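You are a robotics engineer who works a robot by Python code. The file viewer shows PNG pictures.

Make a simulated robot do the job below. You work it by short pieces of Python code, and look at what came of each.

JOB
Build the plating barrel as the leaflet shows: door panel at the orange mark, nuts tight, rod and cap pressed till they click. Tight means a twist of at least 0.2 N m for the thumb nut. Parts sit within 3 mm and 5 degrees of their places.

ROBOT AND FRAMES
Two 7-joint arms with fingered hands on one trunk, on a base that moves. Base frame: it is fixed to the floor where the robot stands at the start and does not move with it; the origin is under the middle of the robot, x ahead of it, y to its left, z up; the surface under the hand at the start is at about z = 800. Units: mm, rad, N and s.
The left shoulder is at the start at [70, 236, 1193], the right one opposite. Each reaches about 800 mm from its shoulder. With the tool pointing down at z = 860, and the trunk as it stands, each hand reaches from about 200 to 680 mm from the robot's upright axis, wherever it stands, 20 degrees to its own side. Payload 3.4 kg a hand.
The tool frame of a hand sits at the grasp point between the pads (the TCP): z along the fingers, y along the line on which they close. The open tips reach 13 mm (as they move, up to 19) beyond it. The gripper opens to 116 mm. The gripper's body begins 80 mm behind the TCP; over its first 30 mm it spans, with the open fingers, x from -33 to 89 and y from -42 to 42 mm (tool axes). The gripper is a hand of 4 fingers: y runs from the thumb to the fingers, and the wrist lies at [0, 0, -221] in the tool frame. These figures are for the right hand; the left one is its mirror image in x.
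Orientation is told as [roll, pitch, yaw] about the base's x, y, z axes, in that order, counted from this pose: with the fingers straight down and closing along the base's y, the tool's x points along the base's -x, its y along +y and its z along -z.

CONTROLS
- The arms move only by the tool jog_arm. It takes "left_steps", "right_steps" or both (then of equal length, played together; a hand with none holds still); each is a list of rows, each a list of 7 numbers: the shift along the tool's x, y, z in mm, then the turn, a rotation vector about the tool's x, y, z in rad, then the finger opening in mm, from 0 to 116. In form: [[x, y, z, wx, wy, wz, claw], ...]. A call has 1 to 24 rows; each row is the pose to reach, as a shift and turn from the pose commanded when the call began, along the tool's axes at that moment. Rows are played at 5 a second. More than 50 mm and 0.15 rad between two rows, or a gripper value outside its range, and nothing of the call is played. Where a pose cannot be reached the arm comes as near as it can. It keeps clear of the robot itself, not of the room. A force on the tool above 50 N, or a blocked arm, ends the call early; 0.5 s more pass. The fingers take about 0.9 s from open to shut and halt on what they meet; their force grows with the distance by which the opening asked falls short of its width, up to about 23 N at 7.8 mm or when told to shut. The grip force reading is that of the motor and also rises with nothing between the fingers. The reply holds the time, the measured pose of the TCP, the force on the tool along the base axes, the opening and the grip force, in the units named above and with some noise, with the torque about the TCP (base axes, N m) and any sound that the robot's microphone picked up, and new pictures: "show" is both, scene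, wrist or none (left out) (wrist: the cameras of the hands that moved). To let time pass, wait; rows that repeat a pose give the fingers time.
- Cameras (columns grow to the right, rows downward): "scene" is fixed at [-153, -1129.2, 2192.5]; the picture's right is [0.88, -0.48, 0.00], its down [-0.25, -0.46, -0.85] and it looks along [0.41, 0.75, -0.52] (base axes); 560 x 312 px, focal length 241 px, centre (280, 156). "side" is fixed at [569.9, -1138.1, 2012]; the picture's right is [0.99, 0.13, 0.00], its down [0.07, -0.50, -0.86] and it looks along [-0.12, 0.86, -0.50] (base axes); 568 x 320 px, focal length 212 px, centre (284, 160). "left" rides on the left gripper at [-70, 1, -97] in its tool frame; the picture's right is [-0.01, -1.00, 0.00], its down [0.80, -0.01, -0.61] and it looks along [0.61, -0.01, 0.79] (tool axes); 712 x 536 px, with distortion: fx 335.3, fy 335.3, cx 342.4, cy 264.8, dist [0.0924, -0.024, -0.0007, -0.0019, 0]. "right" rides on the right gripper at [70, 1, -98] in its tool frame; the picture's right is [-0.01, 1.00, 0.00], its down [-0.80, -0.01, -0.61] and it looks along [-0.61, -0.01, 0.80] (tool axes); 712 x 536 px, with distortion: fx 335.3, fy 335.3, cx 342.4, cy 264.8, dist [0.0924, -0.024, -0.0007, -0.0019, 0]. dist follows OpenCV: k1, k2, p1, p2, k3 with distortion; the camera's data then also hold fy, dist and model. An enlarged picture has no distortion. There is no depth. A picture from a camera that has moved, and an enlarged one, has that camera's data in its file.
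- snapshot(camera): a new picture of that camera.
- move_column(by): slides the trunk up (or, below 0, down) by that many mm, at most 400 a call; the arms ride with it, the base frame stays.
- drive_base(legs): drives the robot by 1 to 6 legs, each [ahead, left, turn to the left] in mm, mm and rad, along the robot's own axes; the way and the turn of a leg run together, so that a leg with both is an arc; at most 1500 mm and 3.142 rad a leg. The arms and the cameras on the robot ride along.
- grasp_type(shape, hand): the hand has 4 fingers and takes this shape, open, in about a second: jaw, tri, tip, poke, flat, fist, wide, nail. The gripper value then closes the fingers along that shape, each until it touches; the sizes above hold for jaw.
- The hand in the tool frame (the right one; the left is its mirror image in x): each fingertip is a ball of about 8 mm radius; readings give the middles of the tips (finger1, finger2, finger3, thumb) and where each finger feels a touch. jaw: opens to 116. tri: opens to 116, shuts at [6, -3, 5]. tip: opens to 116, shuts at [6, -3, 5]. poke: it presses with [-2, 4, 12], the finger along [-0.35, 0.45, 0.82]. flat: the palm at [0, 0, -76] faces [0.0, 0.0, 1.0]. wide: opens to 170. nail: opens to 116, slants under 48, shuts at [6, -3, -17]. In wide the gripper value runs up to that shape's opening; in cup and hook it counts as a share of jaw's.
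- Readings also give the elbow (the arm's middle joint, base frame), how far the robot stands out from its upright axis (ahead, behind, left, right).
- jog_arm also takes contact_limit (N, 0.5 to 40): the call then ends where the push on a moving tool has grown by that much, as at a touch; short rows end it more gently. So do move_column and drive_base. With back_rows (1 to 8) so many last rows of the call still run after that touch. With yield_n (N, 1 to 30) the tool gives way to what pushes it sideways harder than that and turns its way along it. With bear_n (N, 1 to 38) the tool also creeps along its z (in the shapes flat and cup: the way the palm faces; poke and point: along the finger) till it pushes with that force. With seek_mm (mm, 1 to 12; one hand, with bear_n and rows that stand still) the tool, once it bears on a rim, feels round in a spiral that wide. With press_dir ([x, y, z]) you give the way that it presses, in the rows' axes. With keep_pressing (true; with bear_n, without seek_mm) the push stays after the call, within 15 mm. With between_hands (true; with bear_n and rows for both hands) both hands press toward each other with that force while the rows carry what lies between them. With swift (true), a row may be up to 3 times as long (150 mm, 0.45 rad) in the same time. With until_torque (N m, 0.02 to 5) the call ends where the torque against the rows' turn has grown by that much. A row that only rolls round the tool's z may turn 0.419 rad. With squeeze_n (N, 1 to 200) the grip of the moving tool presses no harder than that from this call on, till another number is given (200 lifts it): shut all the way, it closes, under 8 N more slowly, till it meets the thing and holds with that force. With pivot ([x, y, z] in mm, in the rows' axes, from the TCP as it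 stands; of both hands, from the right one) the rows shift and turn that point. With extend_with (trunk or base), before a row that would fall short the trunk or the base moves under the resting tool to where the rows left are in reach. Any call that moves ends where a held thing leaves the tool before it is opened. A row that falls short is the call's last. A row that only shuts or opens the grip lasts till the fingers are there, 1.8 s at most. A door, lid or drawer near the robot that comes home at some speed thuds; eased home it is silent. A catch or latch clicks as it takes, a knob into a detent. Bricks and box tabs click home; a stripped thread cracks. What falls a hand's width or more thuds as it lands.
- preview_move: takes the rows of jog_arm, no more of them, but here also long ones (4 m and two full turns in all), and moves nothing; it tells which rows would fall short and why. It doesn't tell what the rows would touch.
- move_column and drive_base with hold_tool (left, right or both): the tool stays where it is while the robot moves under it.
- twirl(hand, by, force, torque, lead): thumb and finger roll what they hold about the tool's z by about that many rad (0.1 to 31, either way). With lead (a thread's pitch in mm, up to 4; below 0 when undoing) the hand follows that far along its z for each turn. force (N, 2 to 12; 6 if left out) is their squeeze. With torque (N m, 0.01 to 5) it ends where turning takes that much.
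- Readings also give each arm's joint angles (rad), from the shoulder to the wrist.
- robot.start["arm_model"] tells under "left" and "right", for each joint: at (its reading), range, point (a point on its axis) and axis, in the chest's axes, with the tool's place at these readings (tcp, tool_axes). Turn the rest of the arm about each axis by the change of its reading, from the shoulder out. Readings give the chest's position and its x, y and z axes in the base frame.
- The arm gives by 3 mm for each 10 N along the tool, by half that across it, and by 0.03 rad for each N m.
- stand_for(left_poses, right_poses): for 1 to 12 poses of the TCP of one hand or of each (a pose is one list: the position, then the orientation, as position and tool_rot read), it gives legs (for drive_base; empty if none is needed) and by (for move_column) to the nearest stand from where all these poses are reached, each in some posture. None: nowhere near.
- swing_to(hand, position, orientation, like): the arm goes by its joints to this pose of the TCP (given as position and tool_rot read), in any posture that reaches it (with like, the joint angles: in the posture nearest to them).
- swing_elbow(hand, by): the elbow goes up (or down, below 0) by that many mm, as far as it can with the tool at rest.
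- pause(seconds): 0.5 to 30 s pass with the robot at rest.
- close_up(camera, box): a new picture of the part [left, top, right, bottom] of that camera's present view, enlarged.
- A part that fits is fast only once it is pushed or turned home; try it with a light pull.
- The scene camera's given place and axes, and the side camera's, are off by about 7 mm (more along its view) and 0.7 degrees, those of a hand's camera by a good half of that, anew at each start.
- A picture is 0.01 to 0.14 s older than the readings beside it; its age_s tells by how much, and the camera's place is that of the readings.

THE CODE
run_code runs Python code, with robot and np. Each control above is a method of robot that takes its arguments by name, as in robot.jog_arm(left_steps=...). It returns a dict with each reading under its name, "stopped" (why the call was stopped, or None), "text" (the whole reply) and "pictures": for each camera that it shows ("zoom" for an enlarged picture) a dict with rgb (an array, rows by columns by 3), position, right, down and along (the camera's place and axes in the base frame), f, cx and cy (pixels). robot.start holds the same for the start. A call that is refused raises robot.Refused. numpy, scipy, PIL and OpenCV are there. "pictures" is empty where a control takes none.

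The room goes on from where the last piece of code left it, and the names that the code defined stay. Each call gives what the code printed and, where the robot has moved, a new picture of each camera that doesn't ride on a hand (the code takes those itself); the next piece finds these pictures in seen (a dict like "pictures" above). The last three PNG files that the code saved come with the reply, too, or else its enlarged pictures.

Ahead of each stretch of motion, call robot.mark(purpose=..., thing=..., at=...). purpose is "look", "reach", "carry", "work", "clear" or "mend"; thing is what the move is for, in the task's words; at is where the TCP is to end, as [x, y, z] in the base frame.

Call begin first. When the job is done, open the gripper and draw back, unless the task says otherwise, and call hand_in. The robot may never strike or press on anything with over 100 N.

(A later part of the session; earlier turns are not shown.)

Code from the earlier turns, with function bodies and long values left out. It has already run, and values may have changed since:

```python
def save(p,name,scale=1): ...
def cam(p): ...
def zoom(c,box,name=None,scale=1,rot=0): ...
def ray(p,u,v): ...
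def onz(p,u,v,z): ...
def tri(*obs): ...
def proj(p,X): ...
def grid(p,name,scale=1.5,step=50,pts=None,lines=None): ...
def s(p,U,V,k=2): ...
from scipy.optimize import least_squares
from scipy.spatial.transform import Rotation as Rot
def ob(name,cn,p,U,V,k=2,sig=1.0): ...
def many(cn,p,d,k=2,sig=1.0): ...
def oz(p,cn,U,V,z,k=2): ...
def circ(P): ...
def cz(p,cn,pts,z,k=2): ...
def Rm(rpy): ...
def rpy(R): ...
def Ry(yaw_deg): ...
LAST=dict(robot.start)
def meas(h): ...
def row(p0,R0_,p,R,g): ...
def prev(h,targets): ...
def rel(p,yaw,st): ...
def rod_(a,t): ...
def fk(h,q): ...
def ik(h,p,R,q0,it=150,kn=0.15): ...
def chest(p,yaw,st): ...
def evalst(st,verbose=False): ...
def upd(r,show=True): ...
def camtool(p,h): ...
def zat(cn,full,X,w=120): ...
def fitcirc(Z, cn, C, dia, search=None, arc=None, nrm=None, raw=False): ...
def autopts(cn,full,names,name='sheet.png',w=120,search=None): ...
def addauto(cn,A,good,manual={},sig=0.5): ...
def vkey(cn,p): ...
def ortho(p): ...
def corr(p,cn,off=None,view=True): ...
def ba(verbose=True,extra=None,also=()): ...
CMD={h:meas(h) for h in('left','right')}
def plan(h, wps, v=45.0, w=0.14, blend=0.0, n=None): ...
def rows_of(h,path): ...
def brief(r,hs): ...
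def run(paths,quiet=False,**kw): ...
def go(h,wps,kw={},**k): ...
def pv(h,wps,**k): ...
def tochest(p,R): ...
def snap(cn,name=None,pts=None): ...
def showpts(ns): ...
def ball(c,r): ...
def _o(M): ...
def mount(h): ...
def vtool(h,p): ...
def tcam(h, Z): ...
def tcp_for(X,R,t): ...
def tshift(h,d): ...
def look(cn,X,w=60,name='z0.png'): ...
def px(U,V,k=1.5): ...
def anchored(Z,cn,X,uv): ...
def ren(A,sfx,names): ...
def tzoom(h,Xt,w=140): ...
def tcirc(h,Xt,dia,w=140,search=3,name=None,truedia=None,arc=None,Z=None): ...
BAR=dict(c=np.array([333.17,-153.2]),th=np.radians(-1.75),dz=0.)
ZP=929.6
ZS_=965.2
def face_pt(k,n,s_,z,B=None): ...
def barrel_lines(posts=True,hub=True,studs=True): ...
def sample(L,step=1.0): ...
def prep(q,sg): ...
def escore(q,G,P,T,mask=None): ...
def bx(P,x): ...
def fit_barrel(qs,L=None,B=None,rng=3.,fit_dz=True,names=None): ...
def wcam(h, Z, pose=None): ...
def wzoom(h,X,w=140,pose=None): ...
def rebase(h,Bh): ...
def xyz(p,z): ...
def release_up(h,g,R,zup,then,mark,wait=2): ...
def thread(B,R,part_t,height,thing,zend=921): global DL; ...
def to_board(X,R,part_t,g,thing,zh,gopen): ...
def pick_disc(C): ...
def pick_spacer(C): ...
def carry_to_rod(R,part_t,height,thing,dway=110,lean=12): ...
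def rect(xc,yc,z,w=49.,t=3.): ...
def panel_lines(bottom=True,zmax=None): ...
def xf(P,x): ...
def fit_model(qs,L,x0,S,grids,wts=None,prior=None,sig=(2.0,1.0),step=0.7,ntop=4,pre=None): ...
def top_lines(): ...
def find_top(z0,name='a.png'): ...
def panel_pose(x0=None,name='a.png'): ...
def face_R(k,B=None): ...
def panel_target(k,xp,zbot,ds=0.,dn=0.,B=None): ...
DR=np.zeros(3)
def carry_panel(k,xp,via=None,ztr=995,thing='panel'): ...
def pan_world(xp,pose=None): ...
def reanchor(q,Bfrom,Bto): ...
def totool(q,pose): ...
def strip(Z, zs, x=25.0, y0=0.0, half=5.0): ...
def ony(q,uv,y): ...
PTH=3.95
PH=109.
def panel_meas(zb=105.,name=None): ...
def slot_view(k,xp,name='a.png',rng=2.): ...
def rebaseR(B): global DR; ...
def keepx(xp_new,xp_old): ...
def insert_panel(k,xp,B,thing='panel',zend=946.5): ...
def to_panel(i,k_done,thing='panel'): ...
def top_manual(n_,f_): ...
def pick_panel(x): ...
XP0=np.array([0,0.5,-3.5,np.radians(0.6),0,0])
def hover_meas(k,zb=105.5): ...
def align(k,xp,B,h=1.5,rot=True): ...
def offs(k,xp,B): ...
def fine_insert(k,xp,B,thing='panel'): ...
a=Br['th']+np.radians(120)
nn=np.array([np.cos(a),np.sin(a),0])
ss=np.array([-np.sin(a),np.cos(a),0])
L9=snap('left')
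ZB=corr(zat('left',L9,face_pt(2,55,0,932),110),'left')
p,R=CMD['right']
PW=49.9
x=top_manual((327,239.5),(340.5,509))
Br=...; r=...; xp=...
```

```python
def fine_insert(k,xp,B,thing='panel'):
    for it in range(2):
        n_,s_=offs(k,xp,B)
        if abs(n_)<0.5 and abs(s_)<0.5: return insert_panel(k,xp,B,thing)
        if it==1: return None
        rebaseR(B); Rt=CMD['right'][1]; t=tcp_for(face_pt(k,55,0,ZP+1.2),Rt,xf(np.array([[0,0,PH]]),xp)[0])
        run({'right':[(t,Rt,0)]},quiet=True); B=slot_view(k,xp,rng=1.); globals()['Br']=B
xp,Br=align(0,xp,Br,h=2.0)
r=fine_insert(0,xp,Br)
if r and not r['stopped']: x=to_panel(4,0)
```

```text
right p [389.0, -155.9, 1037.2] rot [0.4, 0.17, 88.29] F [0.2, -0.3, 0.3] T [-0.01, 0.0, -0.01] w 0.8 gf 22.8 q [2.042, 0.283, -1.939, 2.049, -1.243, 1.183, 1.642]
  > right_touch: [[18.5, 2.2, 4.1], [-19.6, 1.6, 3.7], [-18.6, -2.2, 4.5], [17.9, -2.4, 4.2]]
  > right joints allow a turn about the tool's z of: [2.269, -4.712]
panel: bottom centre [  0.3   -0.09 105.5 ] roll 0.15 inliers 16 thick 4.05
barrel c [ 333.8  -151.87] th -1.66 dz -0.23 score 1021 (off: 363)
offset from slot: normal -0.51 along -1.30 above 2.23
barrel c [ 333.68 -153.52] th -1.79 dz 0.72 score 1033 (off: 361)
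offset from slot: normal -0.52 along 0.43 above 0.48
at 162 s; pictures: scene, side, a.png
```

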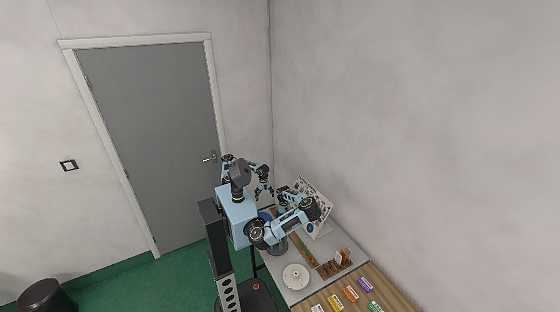

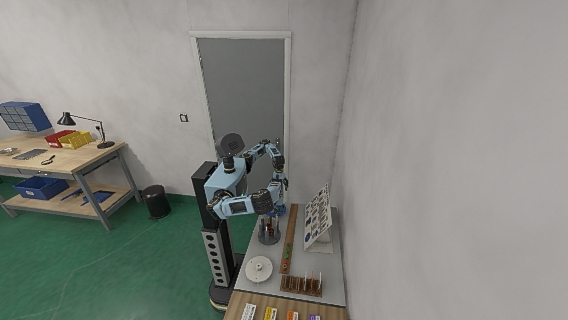

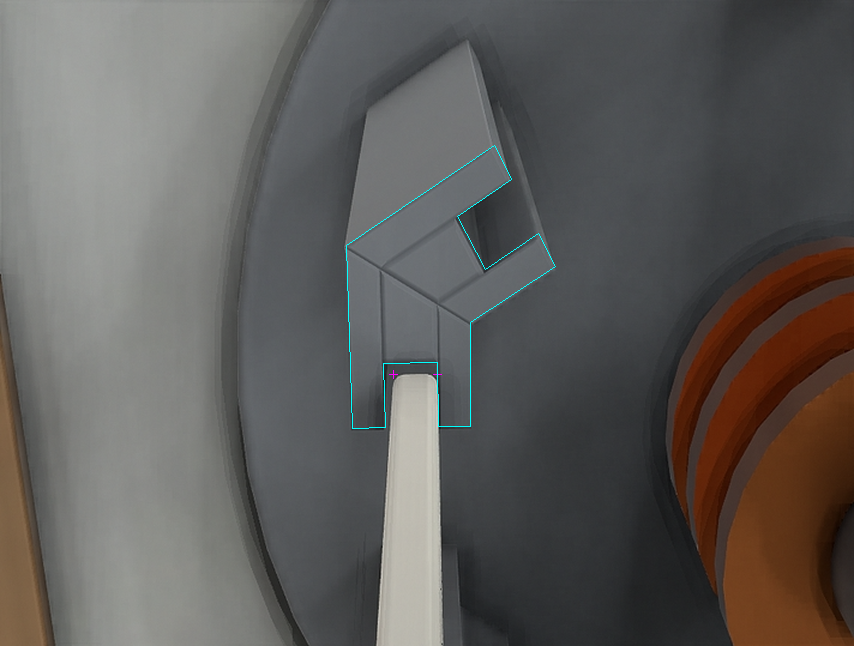

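```python
def insert_panel(k,xp,B,thing='panel',zend=946.5,gain=0.8):
    n_,s_=offs(k,xp,B); rebaseR(B); Rt=CMD['right'][1]; t=tcp_for(face_pt(k,55+(1-gain)*n_,(1-gain)*s_,ZP),Rt,xf(np.array([[0,0,PH]]),xp)[0])
    robot.mark(purpose='carry',thing=thing,at=xyz(t,zend).tolist())
    zs=[t[2]+0.5,t[2]-1.5,t[2]-4,t[2]-8]+list(np.linspace(t[2]-8,zend+4,6)[1:])+[zend]
    return run({'right':[(xyz(t,z),Rt,0) for z in zs]},contact_limit=4)
r=insert_panel(0,xp,Br)
if r and not r['stopped']: x=to_panel(4,0)
else: xp=keepx(panel_meas(xp[2]+PH),xp); Br=slot_view(0,xp,rng=3.)
```

```text
right p [387.9, -154.9, 947.1] rot [0.23, -0.06, 88.24] F [-0.3, -1.0, 0.2] T [0.01, -0.02, -0.02] w 0.8 gf 22.8 q [1.885, 0.192, -2.101, 2.002, -1.457, 1.023, 1.724]
  > right_touch: [[19.2, 0.9, 4.2], [-19.3, 2.3, 3.6], [-19.2, -1.5, 4.0], [18.8, -2.1, 4.2]]
  > right joints allow a turn about the tool's z of: [1.745, -4.712]
[]
right p [601.4, -469.8, 940.7] rot [0.17, 0.06, 88.81] F [-0.5, -1.4, 0.0] T [0.0, 0.01, -0.02] w 14.6 gf 0.1 q [1.747, 0.803, -2.135, 1.347, -1.34, 1.18, 0.483]
  > right joints allow a turn about the tool's z of: [2.618, -3.491]
top [-1.08  0.44 21.2 ] yaw -0.68 score 594
at 171 s; pictures: scene, side, b.png, a.png
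```

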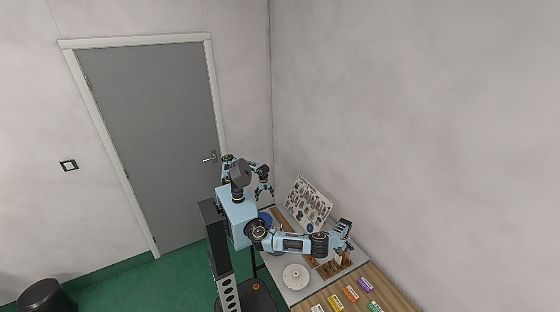

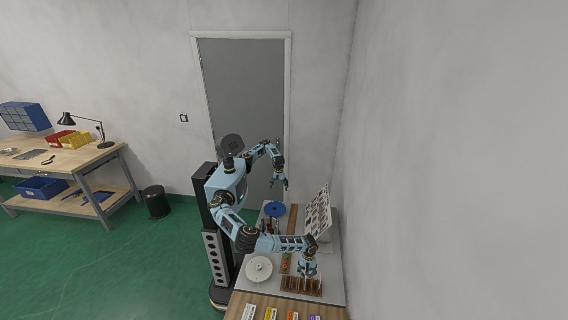

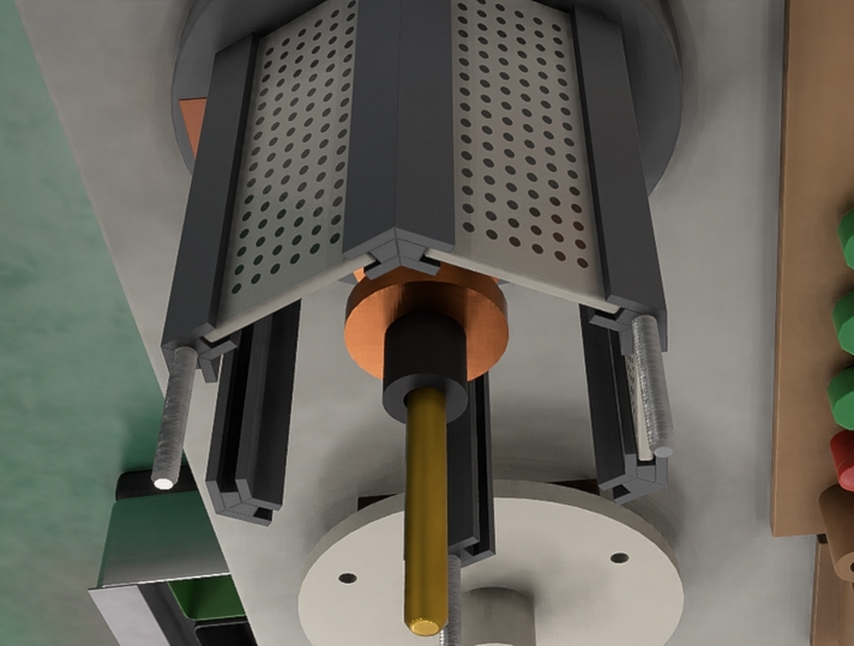

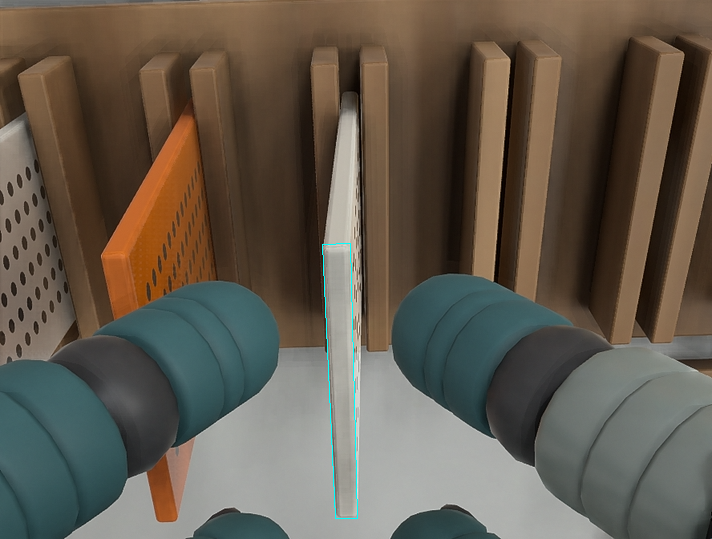

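```python
def pick_panel(x,go_=12):
    R0_=CMD['right'][1]; R=R0_@Rot.from_rotvec([0,0,x[5]]).as_matrix()
    p=tshift('right',[x[0],x[1]-0.2,x[2]+3.5])
    r=run({'right':[(p+[0,0,18],R,go_),(p+[0,0,7],R,go_),(p,R,go_),(p,R,0),(p,R,0)]}); return r
x=top_manual((337,246.5),(346.5,517)); x[5]=np.radians(-0.6); r=pick_panel(x,9)
XP0=np.array([0.5,0.3,-3.5,np.radians(0.4),0,0])
if r['right_grasp_force']>15:
    r=carry_panel(4,XP0,via=[360,-330,0],ztr=978); xp,Br=hover_meas(4)
```

```text
top [-1.33  0.53 21.4 ] -0.6062313878444086
right p [602.3, -467.8, 916.9] rot [0.23, 0.11, 89.27] F [-0.5, 1.0, 0.0] T [0.0, 0.0, 0.01] w 2.9 gf 22.6 q [1.695, 0.782, -2.136, 1.319, -1.349, 1.138, 0.475]
  > left_mean force: [-0.22, -0.02, 0.0]
  > right_mean force: [-0.02, -0.71, -0.1]
  > right_touch: [[19.2, 2.4, 3.8], [-19.8, 2.9, 3.1], [-18.3, -1.6, 2.6], [19.1, -1.5, 3.9]]
  > right joints allow a turn about the tool's z of: [2.618, -3.491]
right p [303.5, -199.4, 1043.7] rot [0.69, -0.23, 147.94] F [0.0, -0.7, -0.3] T [-0.07, 0.0, -0.03] w 4.4 gf 22.7 q [2.096, 0.414, -1.88, 2.409, -1.281, 1.176, 0.846]
  > right_touch: [[18.8, 1.8, 3.4], [-19.2, 2.9, 3.2], [-18.8, -2.2, 2.1], [17.9, -2.7, 2.5]]
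  > right joints allow a turn about the tool's z of: [2.967, -3.84]
panel: bottom centre [  0.95   3.65 105.5 ] roll -1.10 inliers 14 thick 3.60
barrel c [ 329.36 -157.92] th -0.46 dz -4.57 score 792 (off: 527)
offset from slot: normal -1.95 along -2.54 above 13.00
at 178 s; pictures: scene, side, a.png
```

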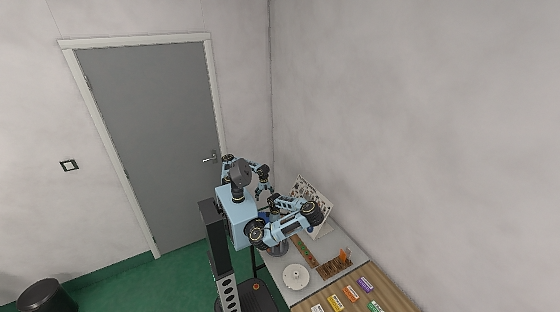

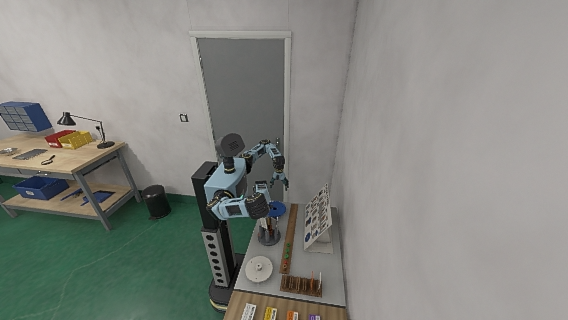

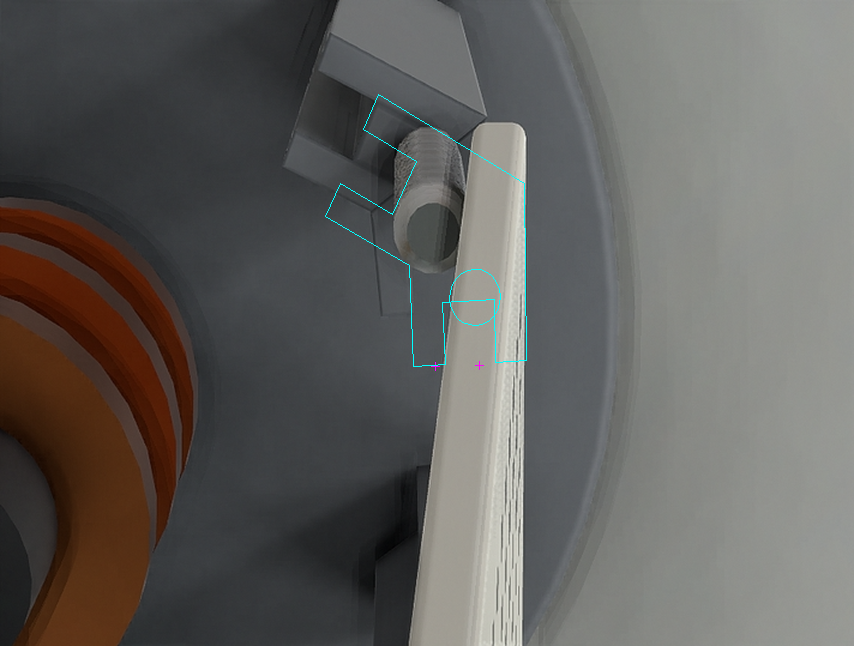

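```python
print(LAST['right_fingertips']); snap('right','a.png')
L9=snap('left'); ZB=corr(zat('left',L9,face_pt(4,30,0,970),230),'left'); grid(ZB,'b.png',1.5,0)
look('side',[400,-300,900],110,'z0.png');
```

```text
[[18.7, 5.2, 2.4], [-18.5, 7.4, 2.8], [-19.4, -7.4, 3.8], [18.4, -4.6, 2.2]]
at 178 s; pictures: a.png, b.png, z0.png
```

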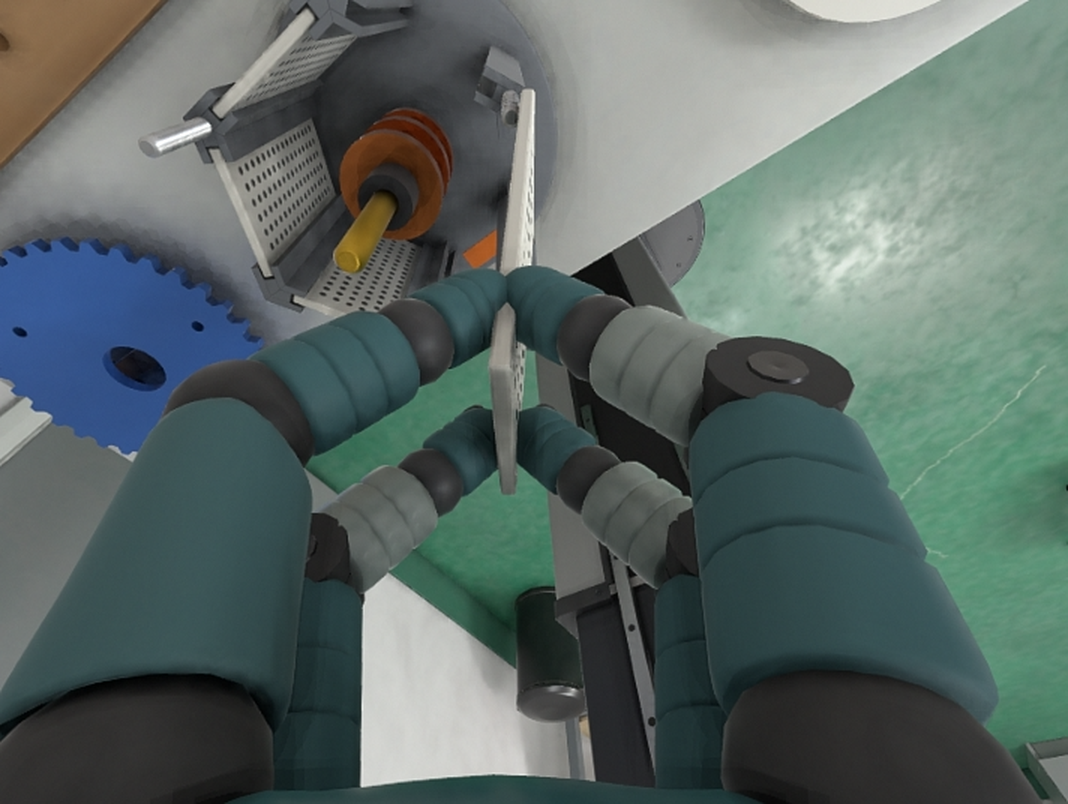

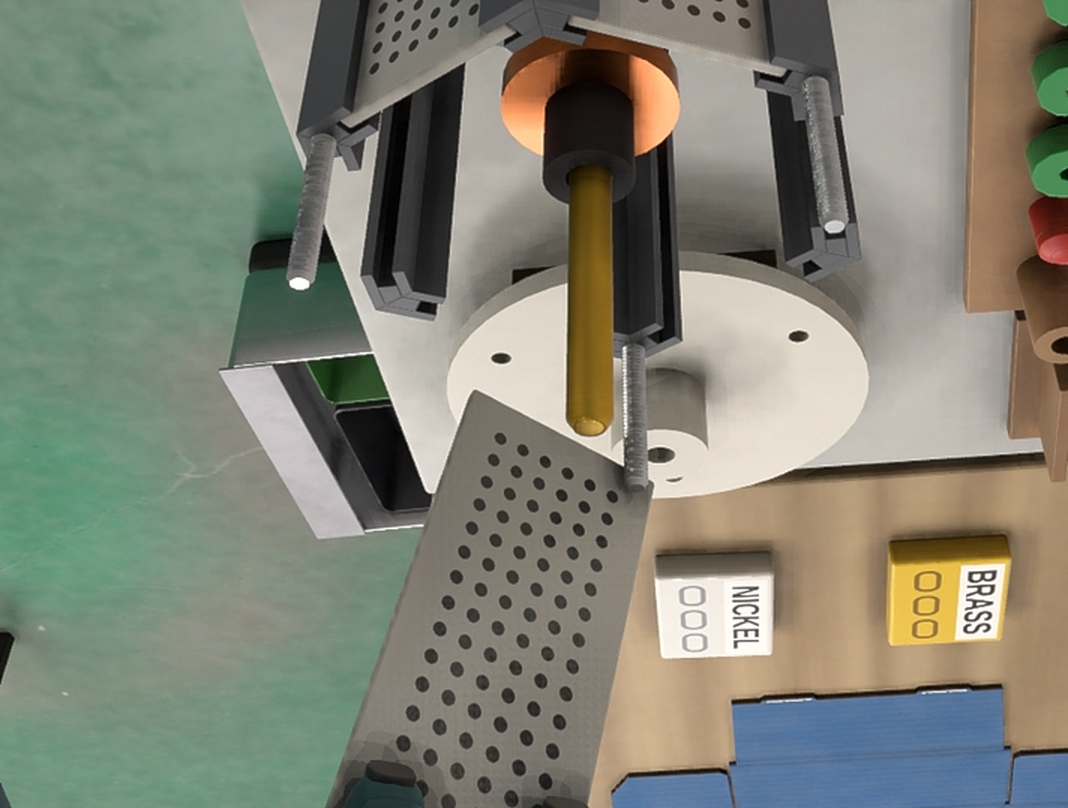

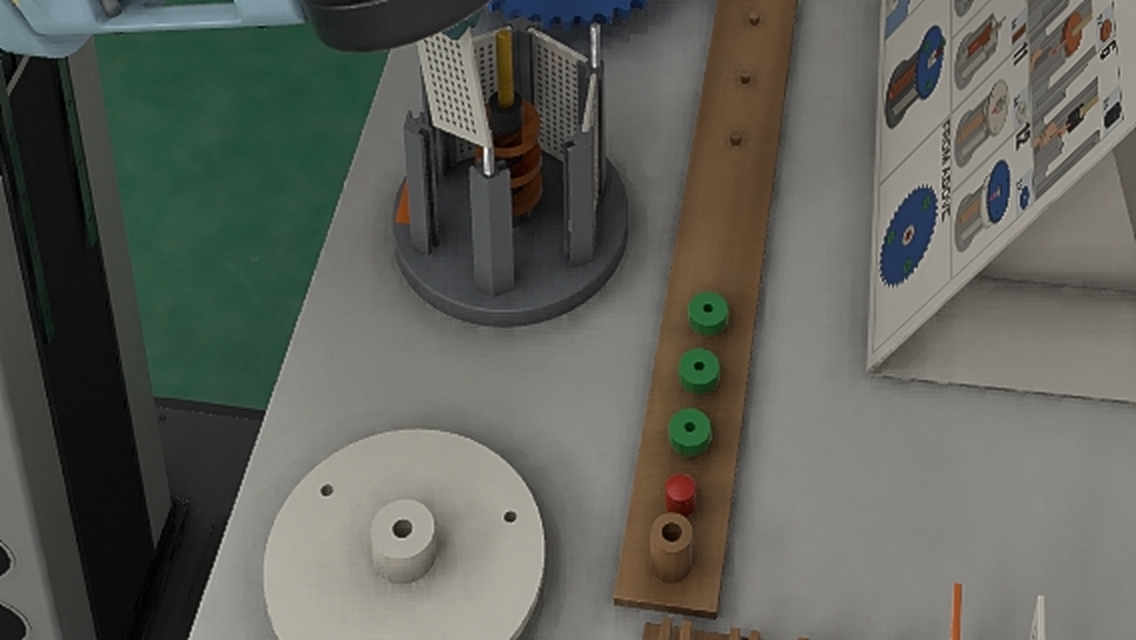

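```python
Lq=corr(zat('left',L9,face_pt(2,0,0,940),150),'left'); Bl=fit_barrel([Lq],L=barrel_lines(hub=False),rng=4,fit_dz=False)
ZA=wcam('right',zoom('right',[80,0,400,240])); B_=dict(c=BAR['c']+[1,-5],th=BAR['th'],dz=0.); Br=fit_barrel([ZA],L=barrel_lines(hub=False),B=B_,rng=6,names=['c.png'])
Zr=tcam('right',zoom('right',[290,40,400,340])); grid(Zr,'a.png',1.5,0)
Zl=corr(zat('left',L9,face_pt(4,55,10,985),130),'left'); grid(Zl,'b.png',1.5,0)
print(CMD['right'][0],vtool('right',snap('right'))[0])
```

```text
barrel c [ 331.37 -156.03] th -1.08 dz 0.00 score 1156 (off: 777)
barrel c [ 329.1  -157.46] th -0.56 dz -0.09 score 935 (off: 693)
[ 301.79 -198.13 1043.5 ] [ 302.86 -198.74 1042.72]
at 178 s; pictures: c.png, a.png, b.png
```

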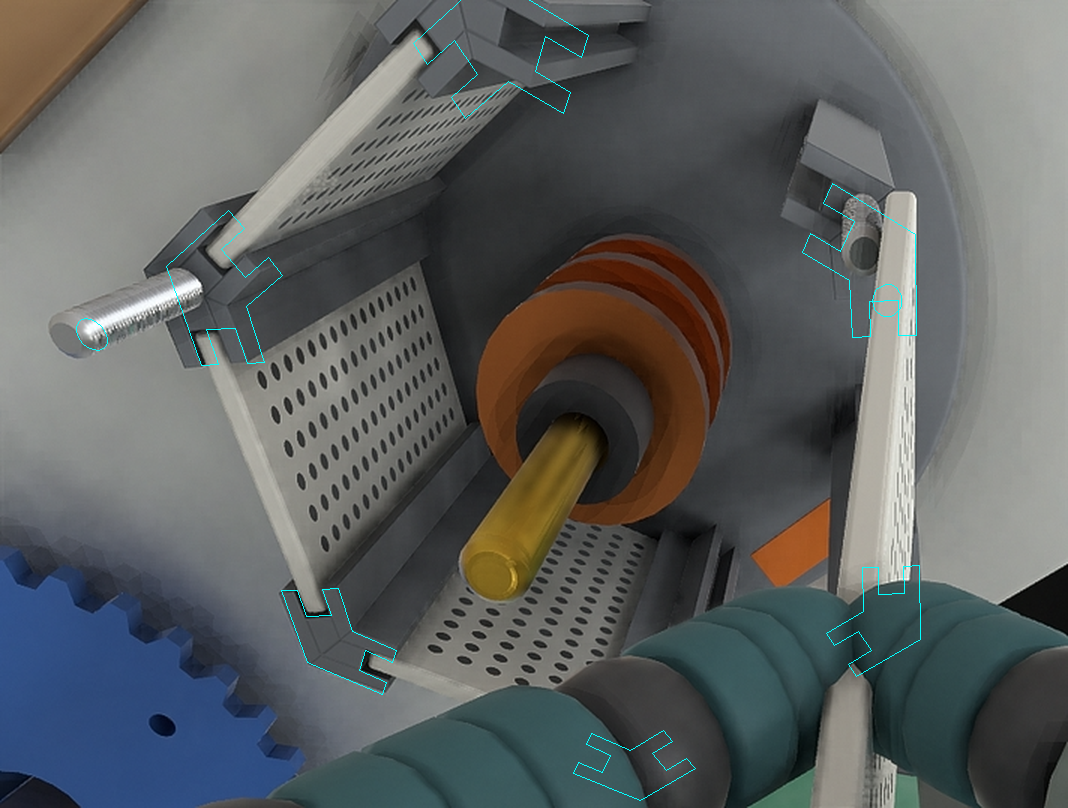

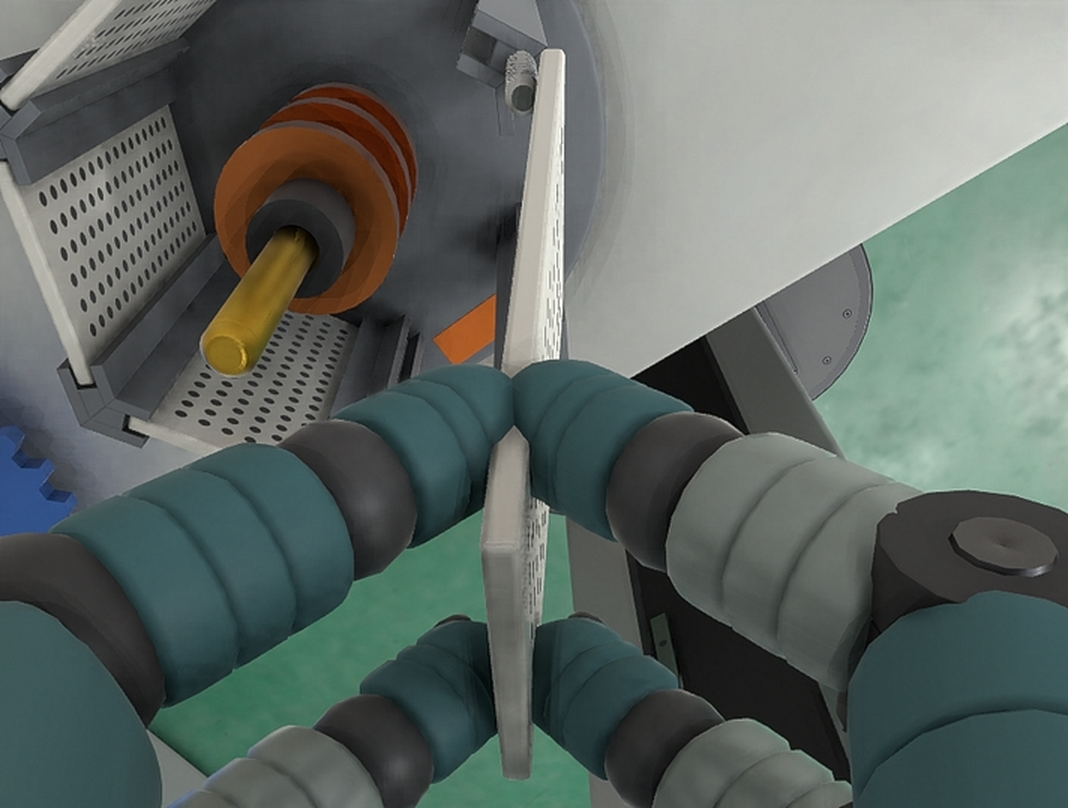

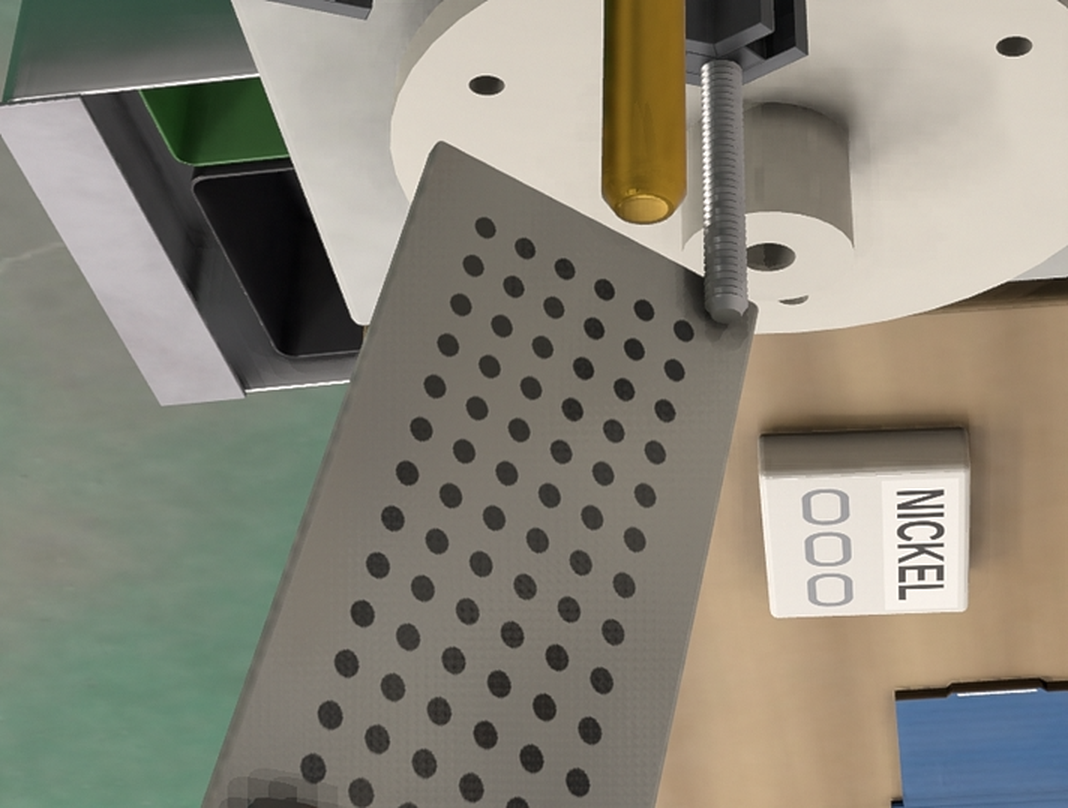

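```python
def fit_barrel_wide(qs,B,ths,rng=6,dz=False):
    L=barrel_lines(hub=False); P,T=sample(L,1.5); Gs=[prep(q,3.) for q in qs]; best=[]
    for th_ in np.radians(ths):
        Tw=T@Rot.from_euler('z',th_).as_matrix().T; P0=bx(P,[*B['c'],th_,B['dz']])
        for a in np.arange(-rng,rng+.1,.75):
            for b in np.arange(-rng,rng+.1,.75):
                best.append((sum(escore(q,G,P0+[a,b,0],Tw) for q,G in zip(qs,Gs)),a,b,th_))
    _,a,b,th_=max(best); return fit_barrel(qs,L=L,B=dict(c=B['c']+[a,b],th=th_,dz=B['dz']),rng=1,fit_dz=dz)
Br=fit_barrel_wide([ZA],dict(c=np.array([332,-157.]),th=0,dz=0.),np.arange(-2,8,.7),dz=True)
Bl=fit_barrel_wide([Lq],dict(c=np.array([333,-156.]),th=0,dz=0.),np.degrees(Br['th'])+np.array([-.5,0,.5]))
grid(ZA,'c.png',1.2,0,lines=[bx(l,[*Br['c'],Br['th'],Br['dz']]) for l in barrel_lines(hub=False)])
ql=totool(reanchor(Zl,Bl,Br),CMD['right'])
w,t=PW/2,PTH/2
cons=[(Zr,(w,0,PH),(553,49)),(Zr,(w,0,0),(504,546)),(Zr,(-w,0,0),(517,779)),(ql,(-w,-t,PH),(438,140)),(ql,(w,-t,PH),(759,308))]
lin=[(ql,(w,-t,PH),(w,-t,0),(657,800)),(ql,(-w,0,PH),(-w,0,0),(207,800))]
def f(x):
    e=[]
    for q,X,uv in cons: e+=list(proj(q,xf(np.array([X],float),x))[0]-px(*uv))
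    for q,A_,B_,uv in lin:
        a,b=proj(q,xf(np.array([A_,B_],float),x)); d=(b-a)/np.linalg.norm(b-a); v=np.array(px(*uv))-a; e.append(v[0]*d[1]-v[1]*d[0])
    return np.array(e)
sol=least_squares(f,[-8,0,-12,0,.2,0]); xq=sol.x; print(xq[:3],np.degrees(xq[3:]),f(xq))
Rq=Rot.from_rotvec(xq[3:]).as_matrix()
for tip in LAST['right_fingertips']: print('tip in panel frame',Rq.T@(np.array(tip)-xq[:3]))
x,R=CMD['right']; print('corners',[x+R@c_ for c_ in xf(np.array([[w,0,PH],[-w,0,PH]]),xq)],'stud',face_pt(4,55,31.75,ZS_,Br))
```

```text
barrel c [ 332.47 -158.13] th 2.53 dz 1.38 score 1475 (off: 600)
barrel c [ 332.9  -158.72] th 2.16 dz 0.00 score 2154 (off: 835)
[ -5.57  -0.28 -17.53] [-4.   15.64  0.27] [ 1.3  -2.28 -0.48 -1.55  0.36  4.51  0.54 -0.96  0.09 -0.78  0.51  0.57]
tip in panel frame [17.97  3.76 26.06]
tip in panel frame [-17.97   6.46  16.58]
tip in panel frame [-19.03  -8.36  16.27]
tip in panel frame [17.78 -5.99 25.11]
corners [array([ 338.34, -229.9 ,  963.11]), array([ 297.32, -204.87,  949.66])] stud [ 335.27 -221.57  966.58]
at 178 s; pictures: c.png
```

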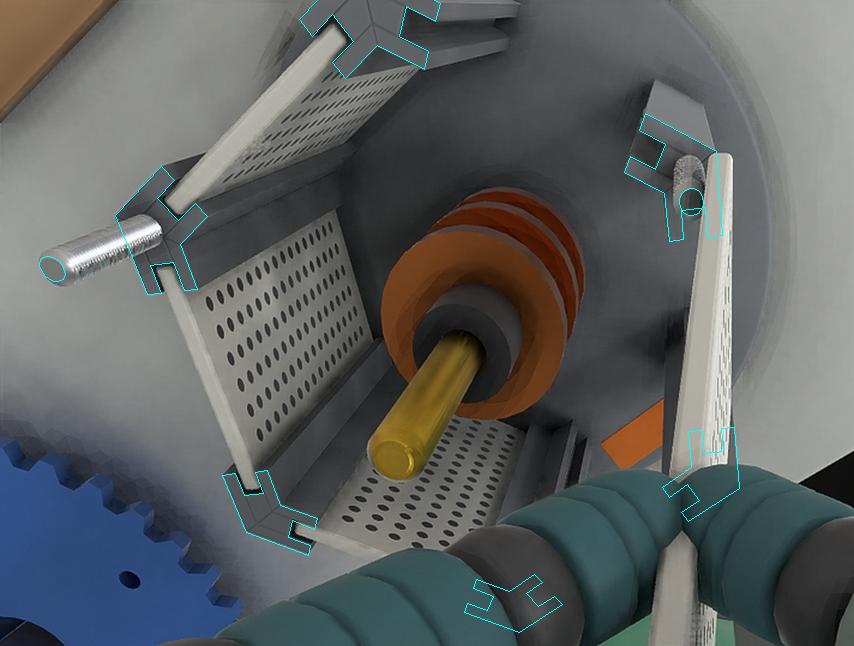

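```python
DR=DR+np.array([-0.4,0.6,1.0]); CMD['right']=(CMD['right'][0]-np.array([-0.4,0.6,1.0]),CMD['right'][1])
BAR['c']=Br['c']-[-0.4,0.6]; BAR['th']=np.radians(2.4)
xq2=xq.copy(); xq2[3]=np.radians(-2.5)
t,Rt=panel_target(4,xq2,972,-3.5,1.0); p,R=CMD['right']; print(p,t,np.degrees(rpy(Rt)))
a=BAR['th']+np.radians(240); nn=np.array([np.cos(a),np.sin(a),0])
wp=[(p+[0,0,14]+3*nn,R,0,7),(t,Rt,0,12)]; pv('right',wp+[(t-[0,0,110],Rt,0,30)],w=0.07)
robot.mark(purpose='mend',thing='panel',at=t.tolist())
r=go('right',wp,w=0.07); print(r['right_fingertips'])
Zr=tcam('right',zoom('right',[290,40,400,340])); grid(Zr,'a.png',1.5,0)
L9=snap('left'); Zl=corr(zat('left',L9,face_pt(4,55,0,975),140),'left'); grid(Zl,'b.png',1.5,0)
```

```text
[ 302.19 -198.73 1042.5 ] [ 304.63 -206.57 1062.62] [ -2.6  -15.63 153.03]
10 every row is in reach
right p [304.9, -206.7, 1064.6] rot [-2.64, -15.41, 152.92] F [-0.2, 0.1, 0.0] T [0.01, 0.01, 0.0] w 4.5 gf 23.4 q [1.979, 0.682, -1.827, 2.382, -1.122, 1.18, 0.473]
  > right_touch: [[19.5, 2.0, 2.9], [-18.7, 1.9, 2.7], [-19.2, -2.4, 3.1], [18.1, -2.2, 2.1]]
  > right joints allow a turn about the tool's z of: [3.665, -3.491]
[[18.7, 5.2, 2.4], [-18.5, 7.4, 2.8], [-19.4, -7.4, 3.8], [18.4, -4.6, 2.2]]
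at 180 s; pictures: scene, side, a.png, b.png
```

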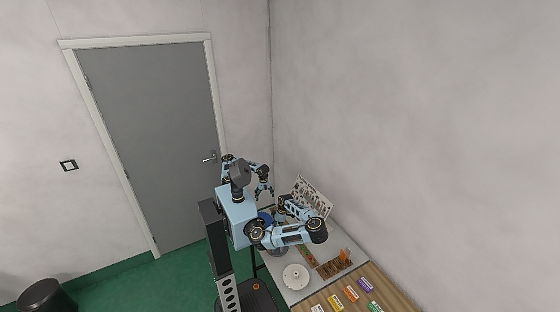

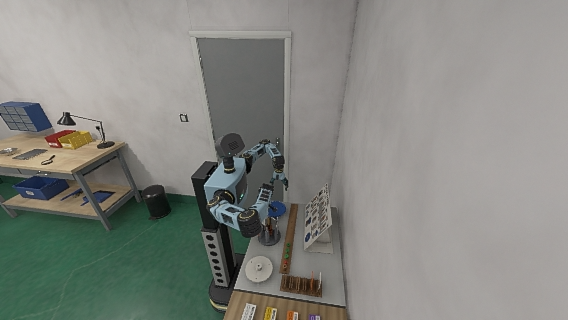

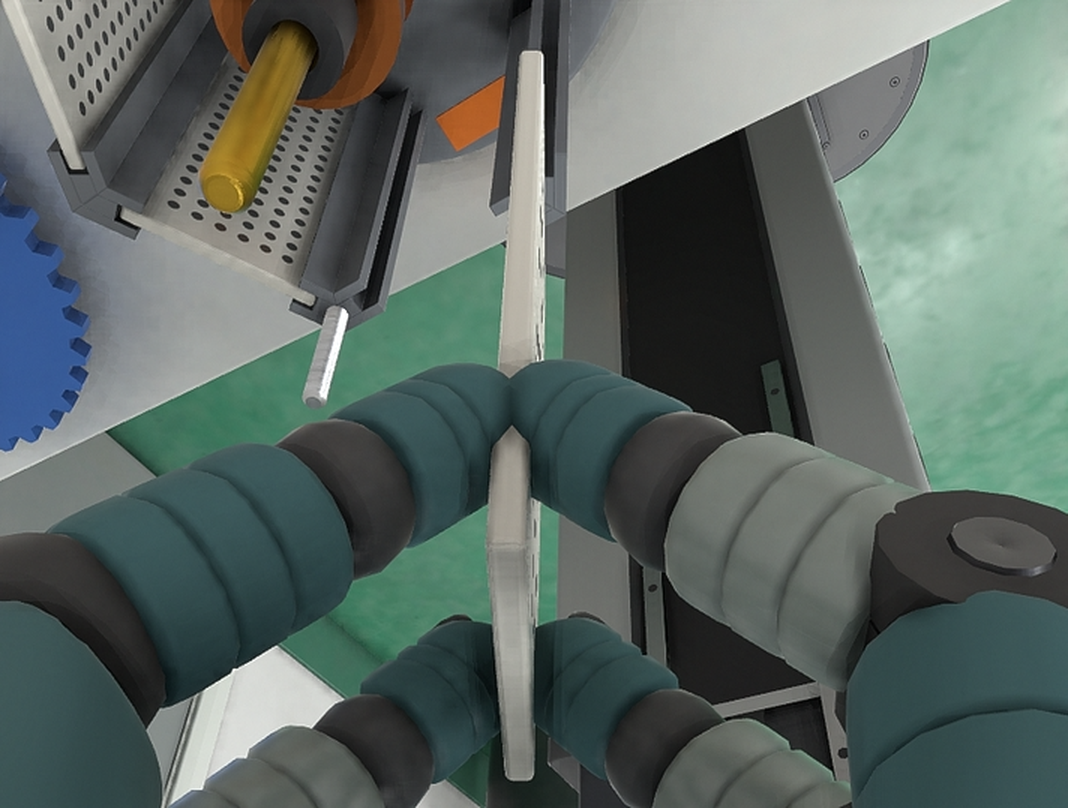

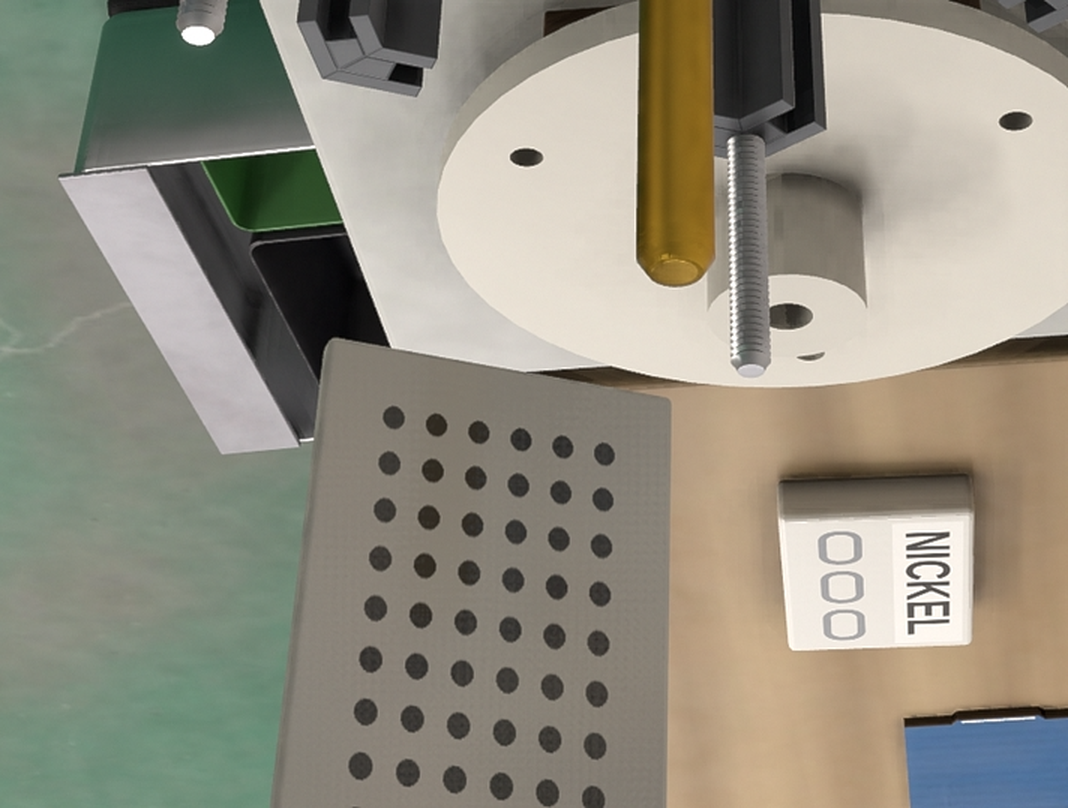

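```python
def both_barrel(box=[60,0,420,200],rng=3):
    global L9
    ZA=wcam('right',zoom('right',box)); Br=fit_barrel([ZA],L=barrel_lines(hub=False),rng=rng)
    L9=snap('left'); Lq=corr(zat('left',L9,face_pt(2,0,0,940),150),'left'); Bl=fit_barrel([Lq],L=barrel_lines(hub=False),rng=3,fit_dz=False)
    return Br,Bl,ZA
Br,Bl,ZA=both_barrel()
ql=totool(reanchor(Zl,Bl,Br),CMD['right']); w,t=PW/2,PTH/2
cons=[(Zr,(w,0,PH),(532,51)),(Zr,(w,0,0),(508.5,545)),(Zr,(-w,0,0),(520,780)),(ql,(-w,-t,PH),(331,337)),(ql,(w,-t,PH),(671,398))]
lin=[(ql,(w,-t,PH),(w,-t,0),(666,800)),(ql,(-w,t,PH),(-w,t,0),(273,800))]
sol=least_squares(f,xq); xq=sol.x; print(xq[:3],np.degrees(xq[3:]),f(xq))
def panel_state(k,xq,B):
    x,R=CMD['right']; Rp=R@Rot.from_rotvec(xq[3:]).as_matrix(); e=Rot.from_matrix(face_R(k,B).T@Rp).as_rotvec(); bot=x+R@xf(np.array([[0,0,PH]]),xq)[0]
    print('offs',np.round(offs(k,xq,B),2),'above %.2f'%(bot[2]-ZP-B['dz']),'tilt',np.degrees(e))
panel_state(4,xq,Br)
```

```text
barrel c [ 334.03 -159.92] th 2.35 dz -1.49 score 1393 (off: 535)
barrel c [ 334.13 -155.69] th 2.42 dz 0.00 score 2461 (off: 786)
[ -6.54   0.08 -16.12] [-1.83 15.77  0.27] [ 0.8  -0.7   0.32 -0.36 -0.34  1.62 -0.97 -0.56  0.91 -0.36 -2.22  2.01]
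offs [-0.45 -6.11] above 42.79 tilt [0.66 0.12 0.03]
at 180 s; pictures: 468_zoom.png, 470_zoom.png
```

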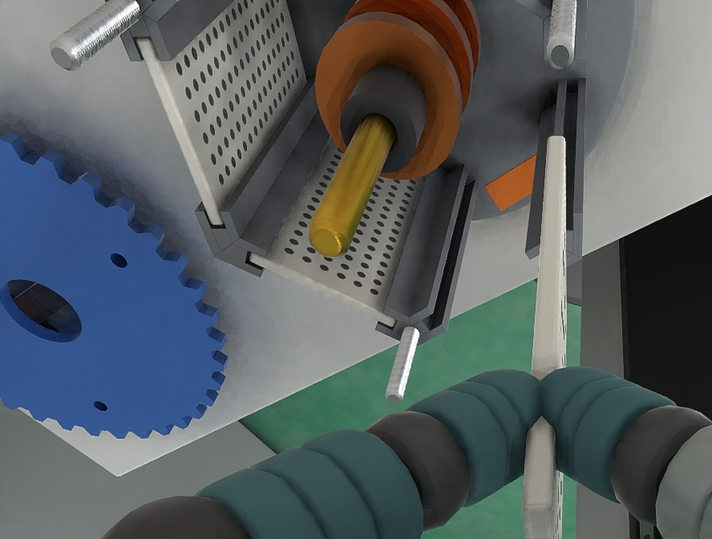

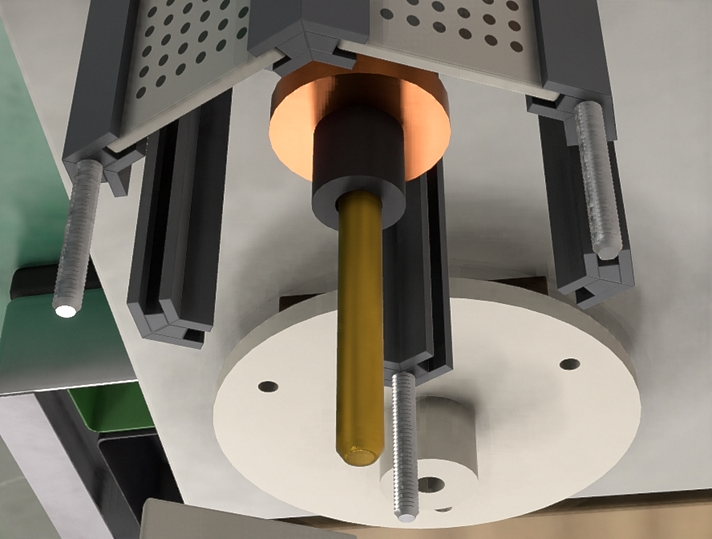

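```python
rebaseR(Br); t,Rt=panel_target(4,xq,ZP+4,-0.5,0)
robot.mark(purpose='carry',thing='panel',at=t.tolist())
t1,_=panel_target(4,xq,ZP+30,-3,0)
r=go('right',[(t1,Rt,0,12),(t+[0,0,6],Rt,0,10),(t,Rt,0,6)])
def both_barrel(box=[60,0,420,200],rng=3,box2=None):
    global L9
    ZA=wcam('right',zoom('right',box)); qs=[ZA]+([wcam('right',zoom('right',box2))] if box2 else []); Br=fit_barrel(qs,L=barrel_lines(hub=False),rng=rng)
    L9=snap('left'); Lq=corr(zat('left',L9,face_pt(2,0,0,940),150),'left'); Bl=fit_barrel([Lq],L=barrel_lines(hub=False),rng=3)
    return Br,Bl,qs[-1]
Br,Bl,ZB=both_barrel(box2=[290,0,410,90]); panel_state(4,xq,Br)
BL=lambda B:[bx(l,[*B['c'],B['th'],B['dz']]) for l in barrel_lines(hub=False)]
grid(ZB,'a.png',1.2,0,lines=BL(Br),pts=pan_world(xq)[3])
Zl=corr(zat('left',L9,face_pt(4,55,0,936),75),'left'); grid(reanchor(Zl,Bl,Br),'b.png',1.5,0,lines=BL(Br),pts=np.vstack([pan_world(xq)[4][:2],pan_world(xq)[5][:2]]))
```

```text
right p [309.9, -209.1, 1024.8] rot [-2.12, -16.04, 152.92] F [-0.7, -0.5, -0.3] T [-0.02, 0.0, 0.05] w 4.1 gf 23.4 q [1.901, 0.661, -1.915, 2.363, -1.241, 1.124, 0.464]
  > right_touch: [[18.6, 1.6, 2.8], [-19.2, 1.8, 3.5], [-19.1, -1.6, 3.1], [18.4, -1.7, 1.0]]
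  > right joints allow a turn about the tool's z of: [3.665, -3.491]
barrel c [ 334.42 -159.78] th 2.29 dz -0.14 score 1655 (off: 663)
barrel c [ 334.07 -156.02] th 2.40 dz -0.28 score 2408 (off: 782)
offs [-0.21 -2.31] above 4.14 tilt [-0.   -0.   -0.05]
at 182 s; pictures: scene, side, a.png, b.png
```

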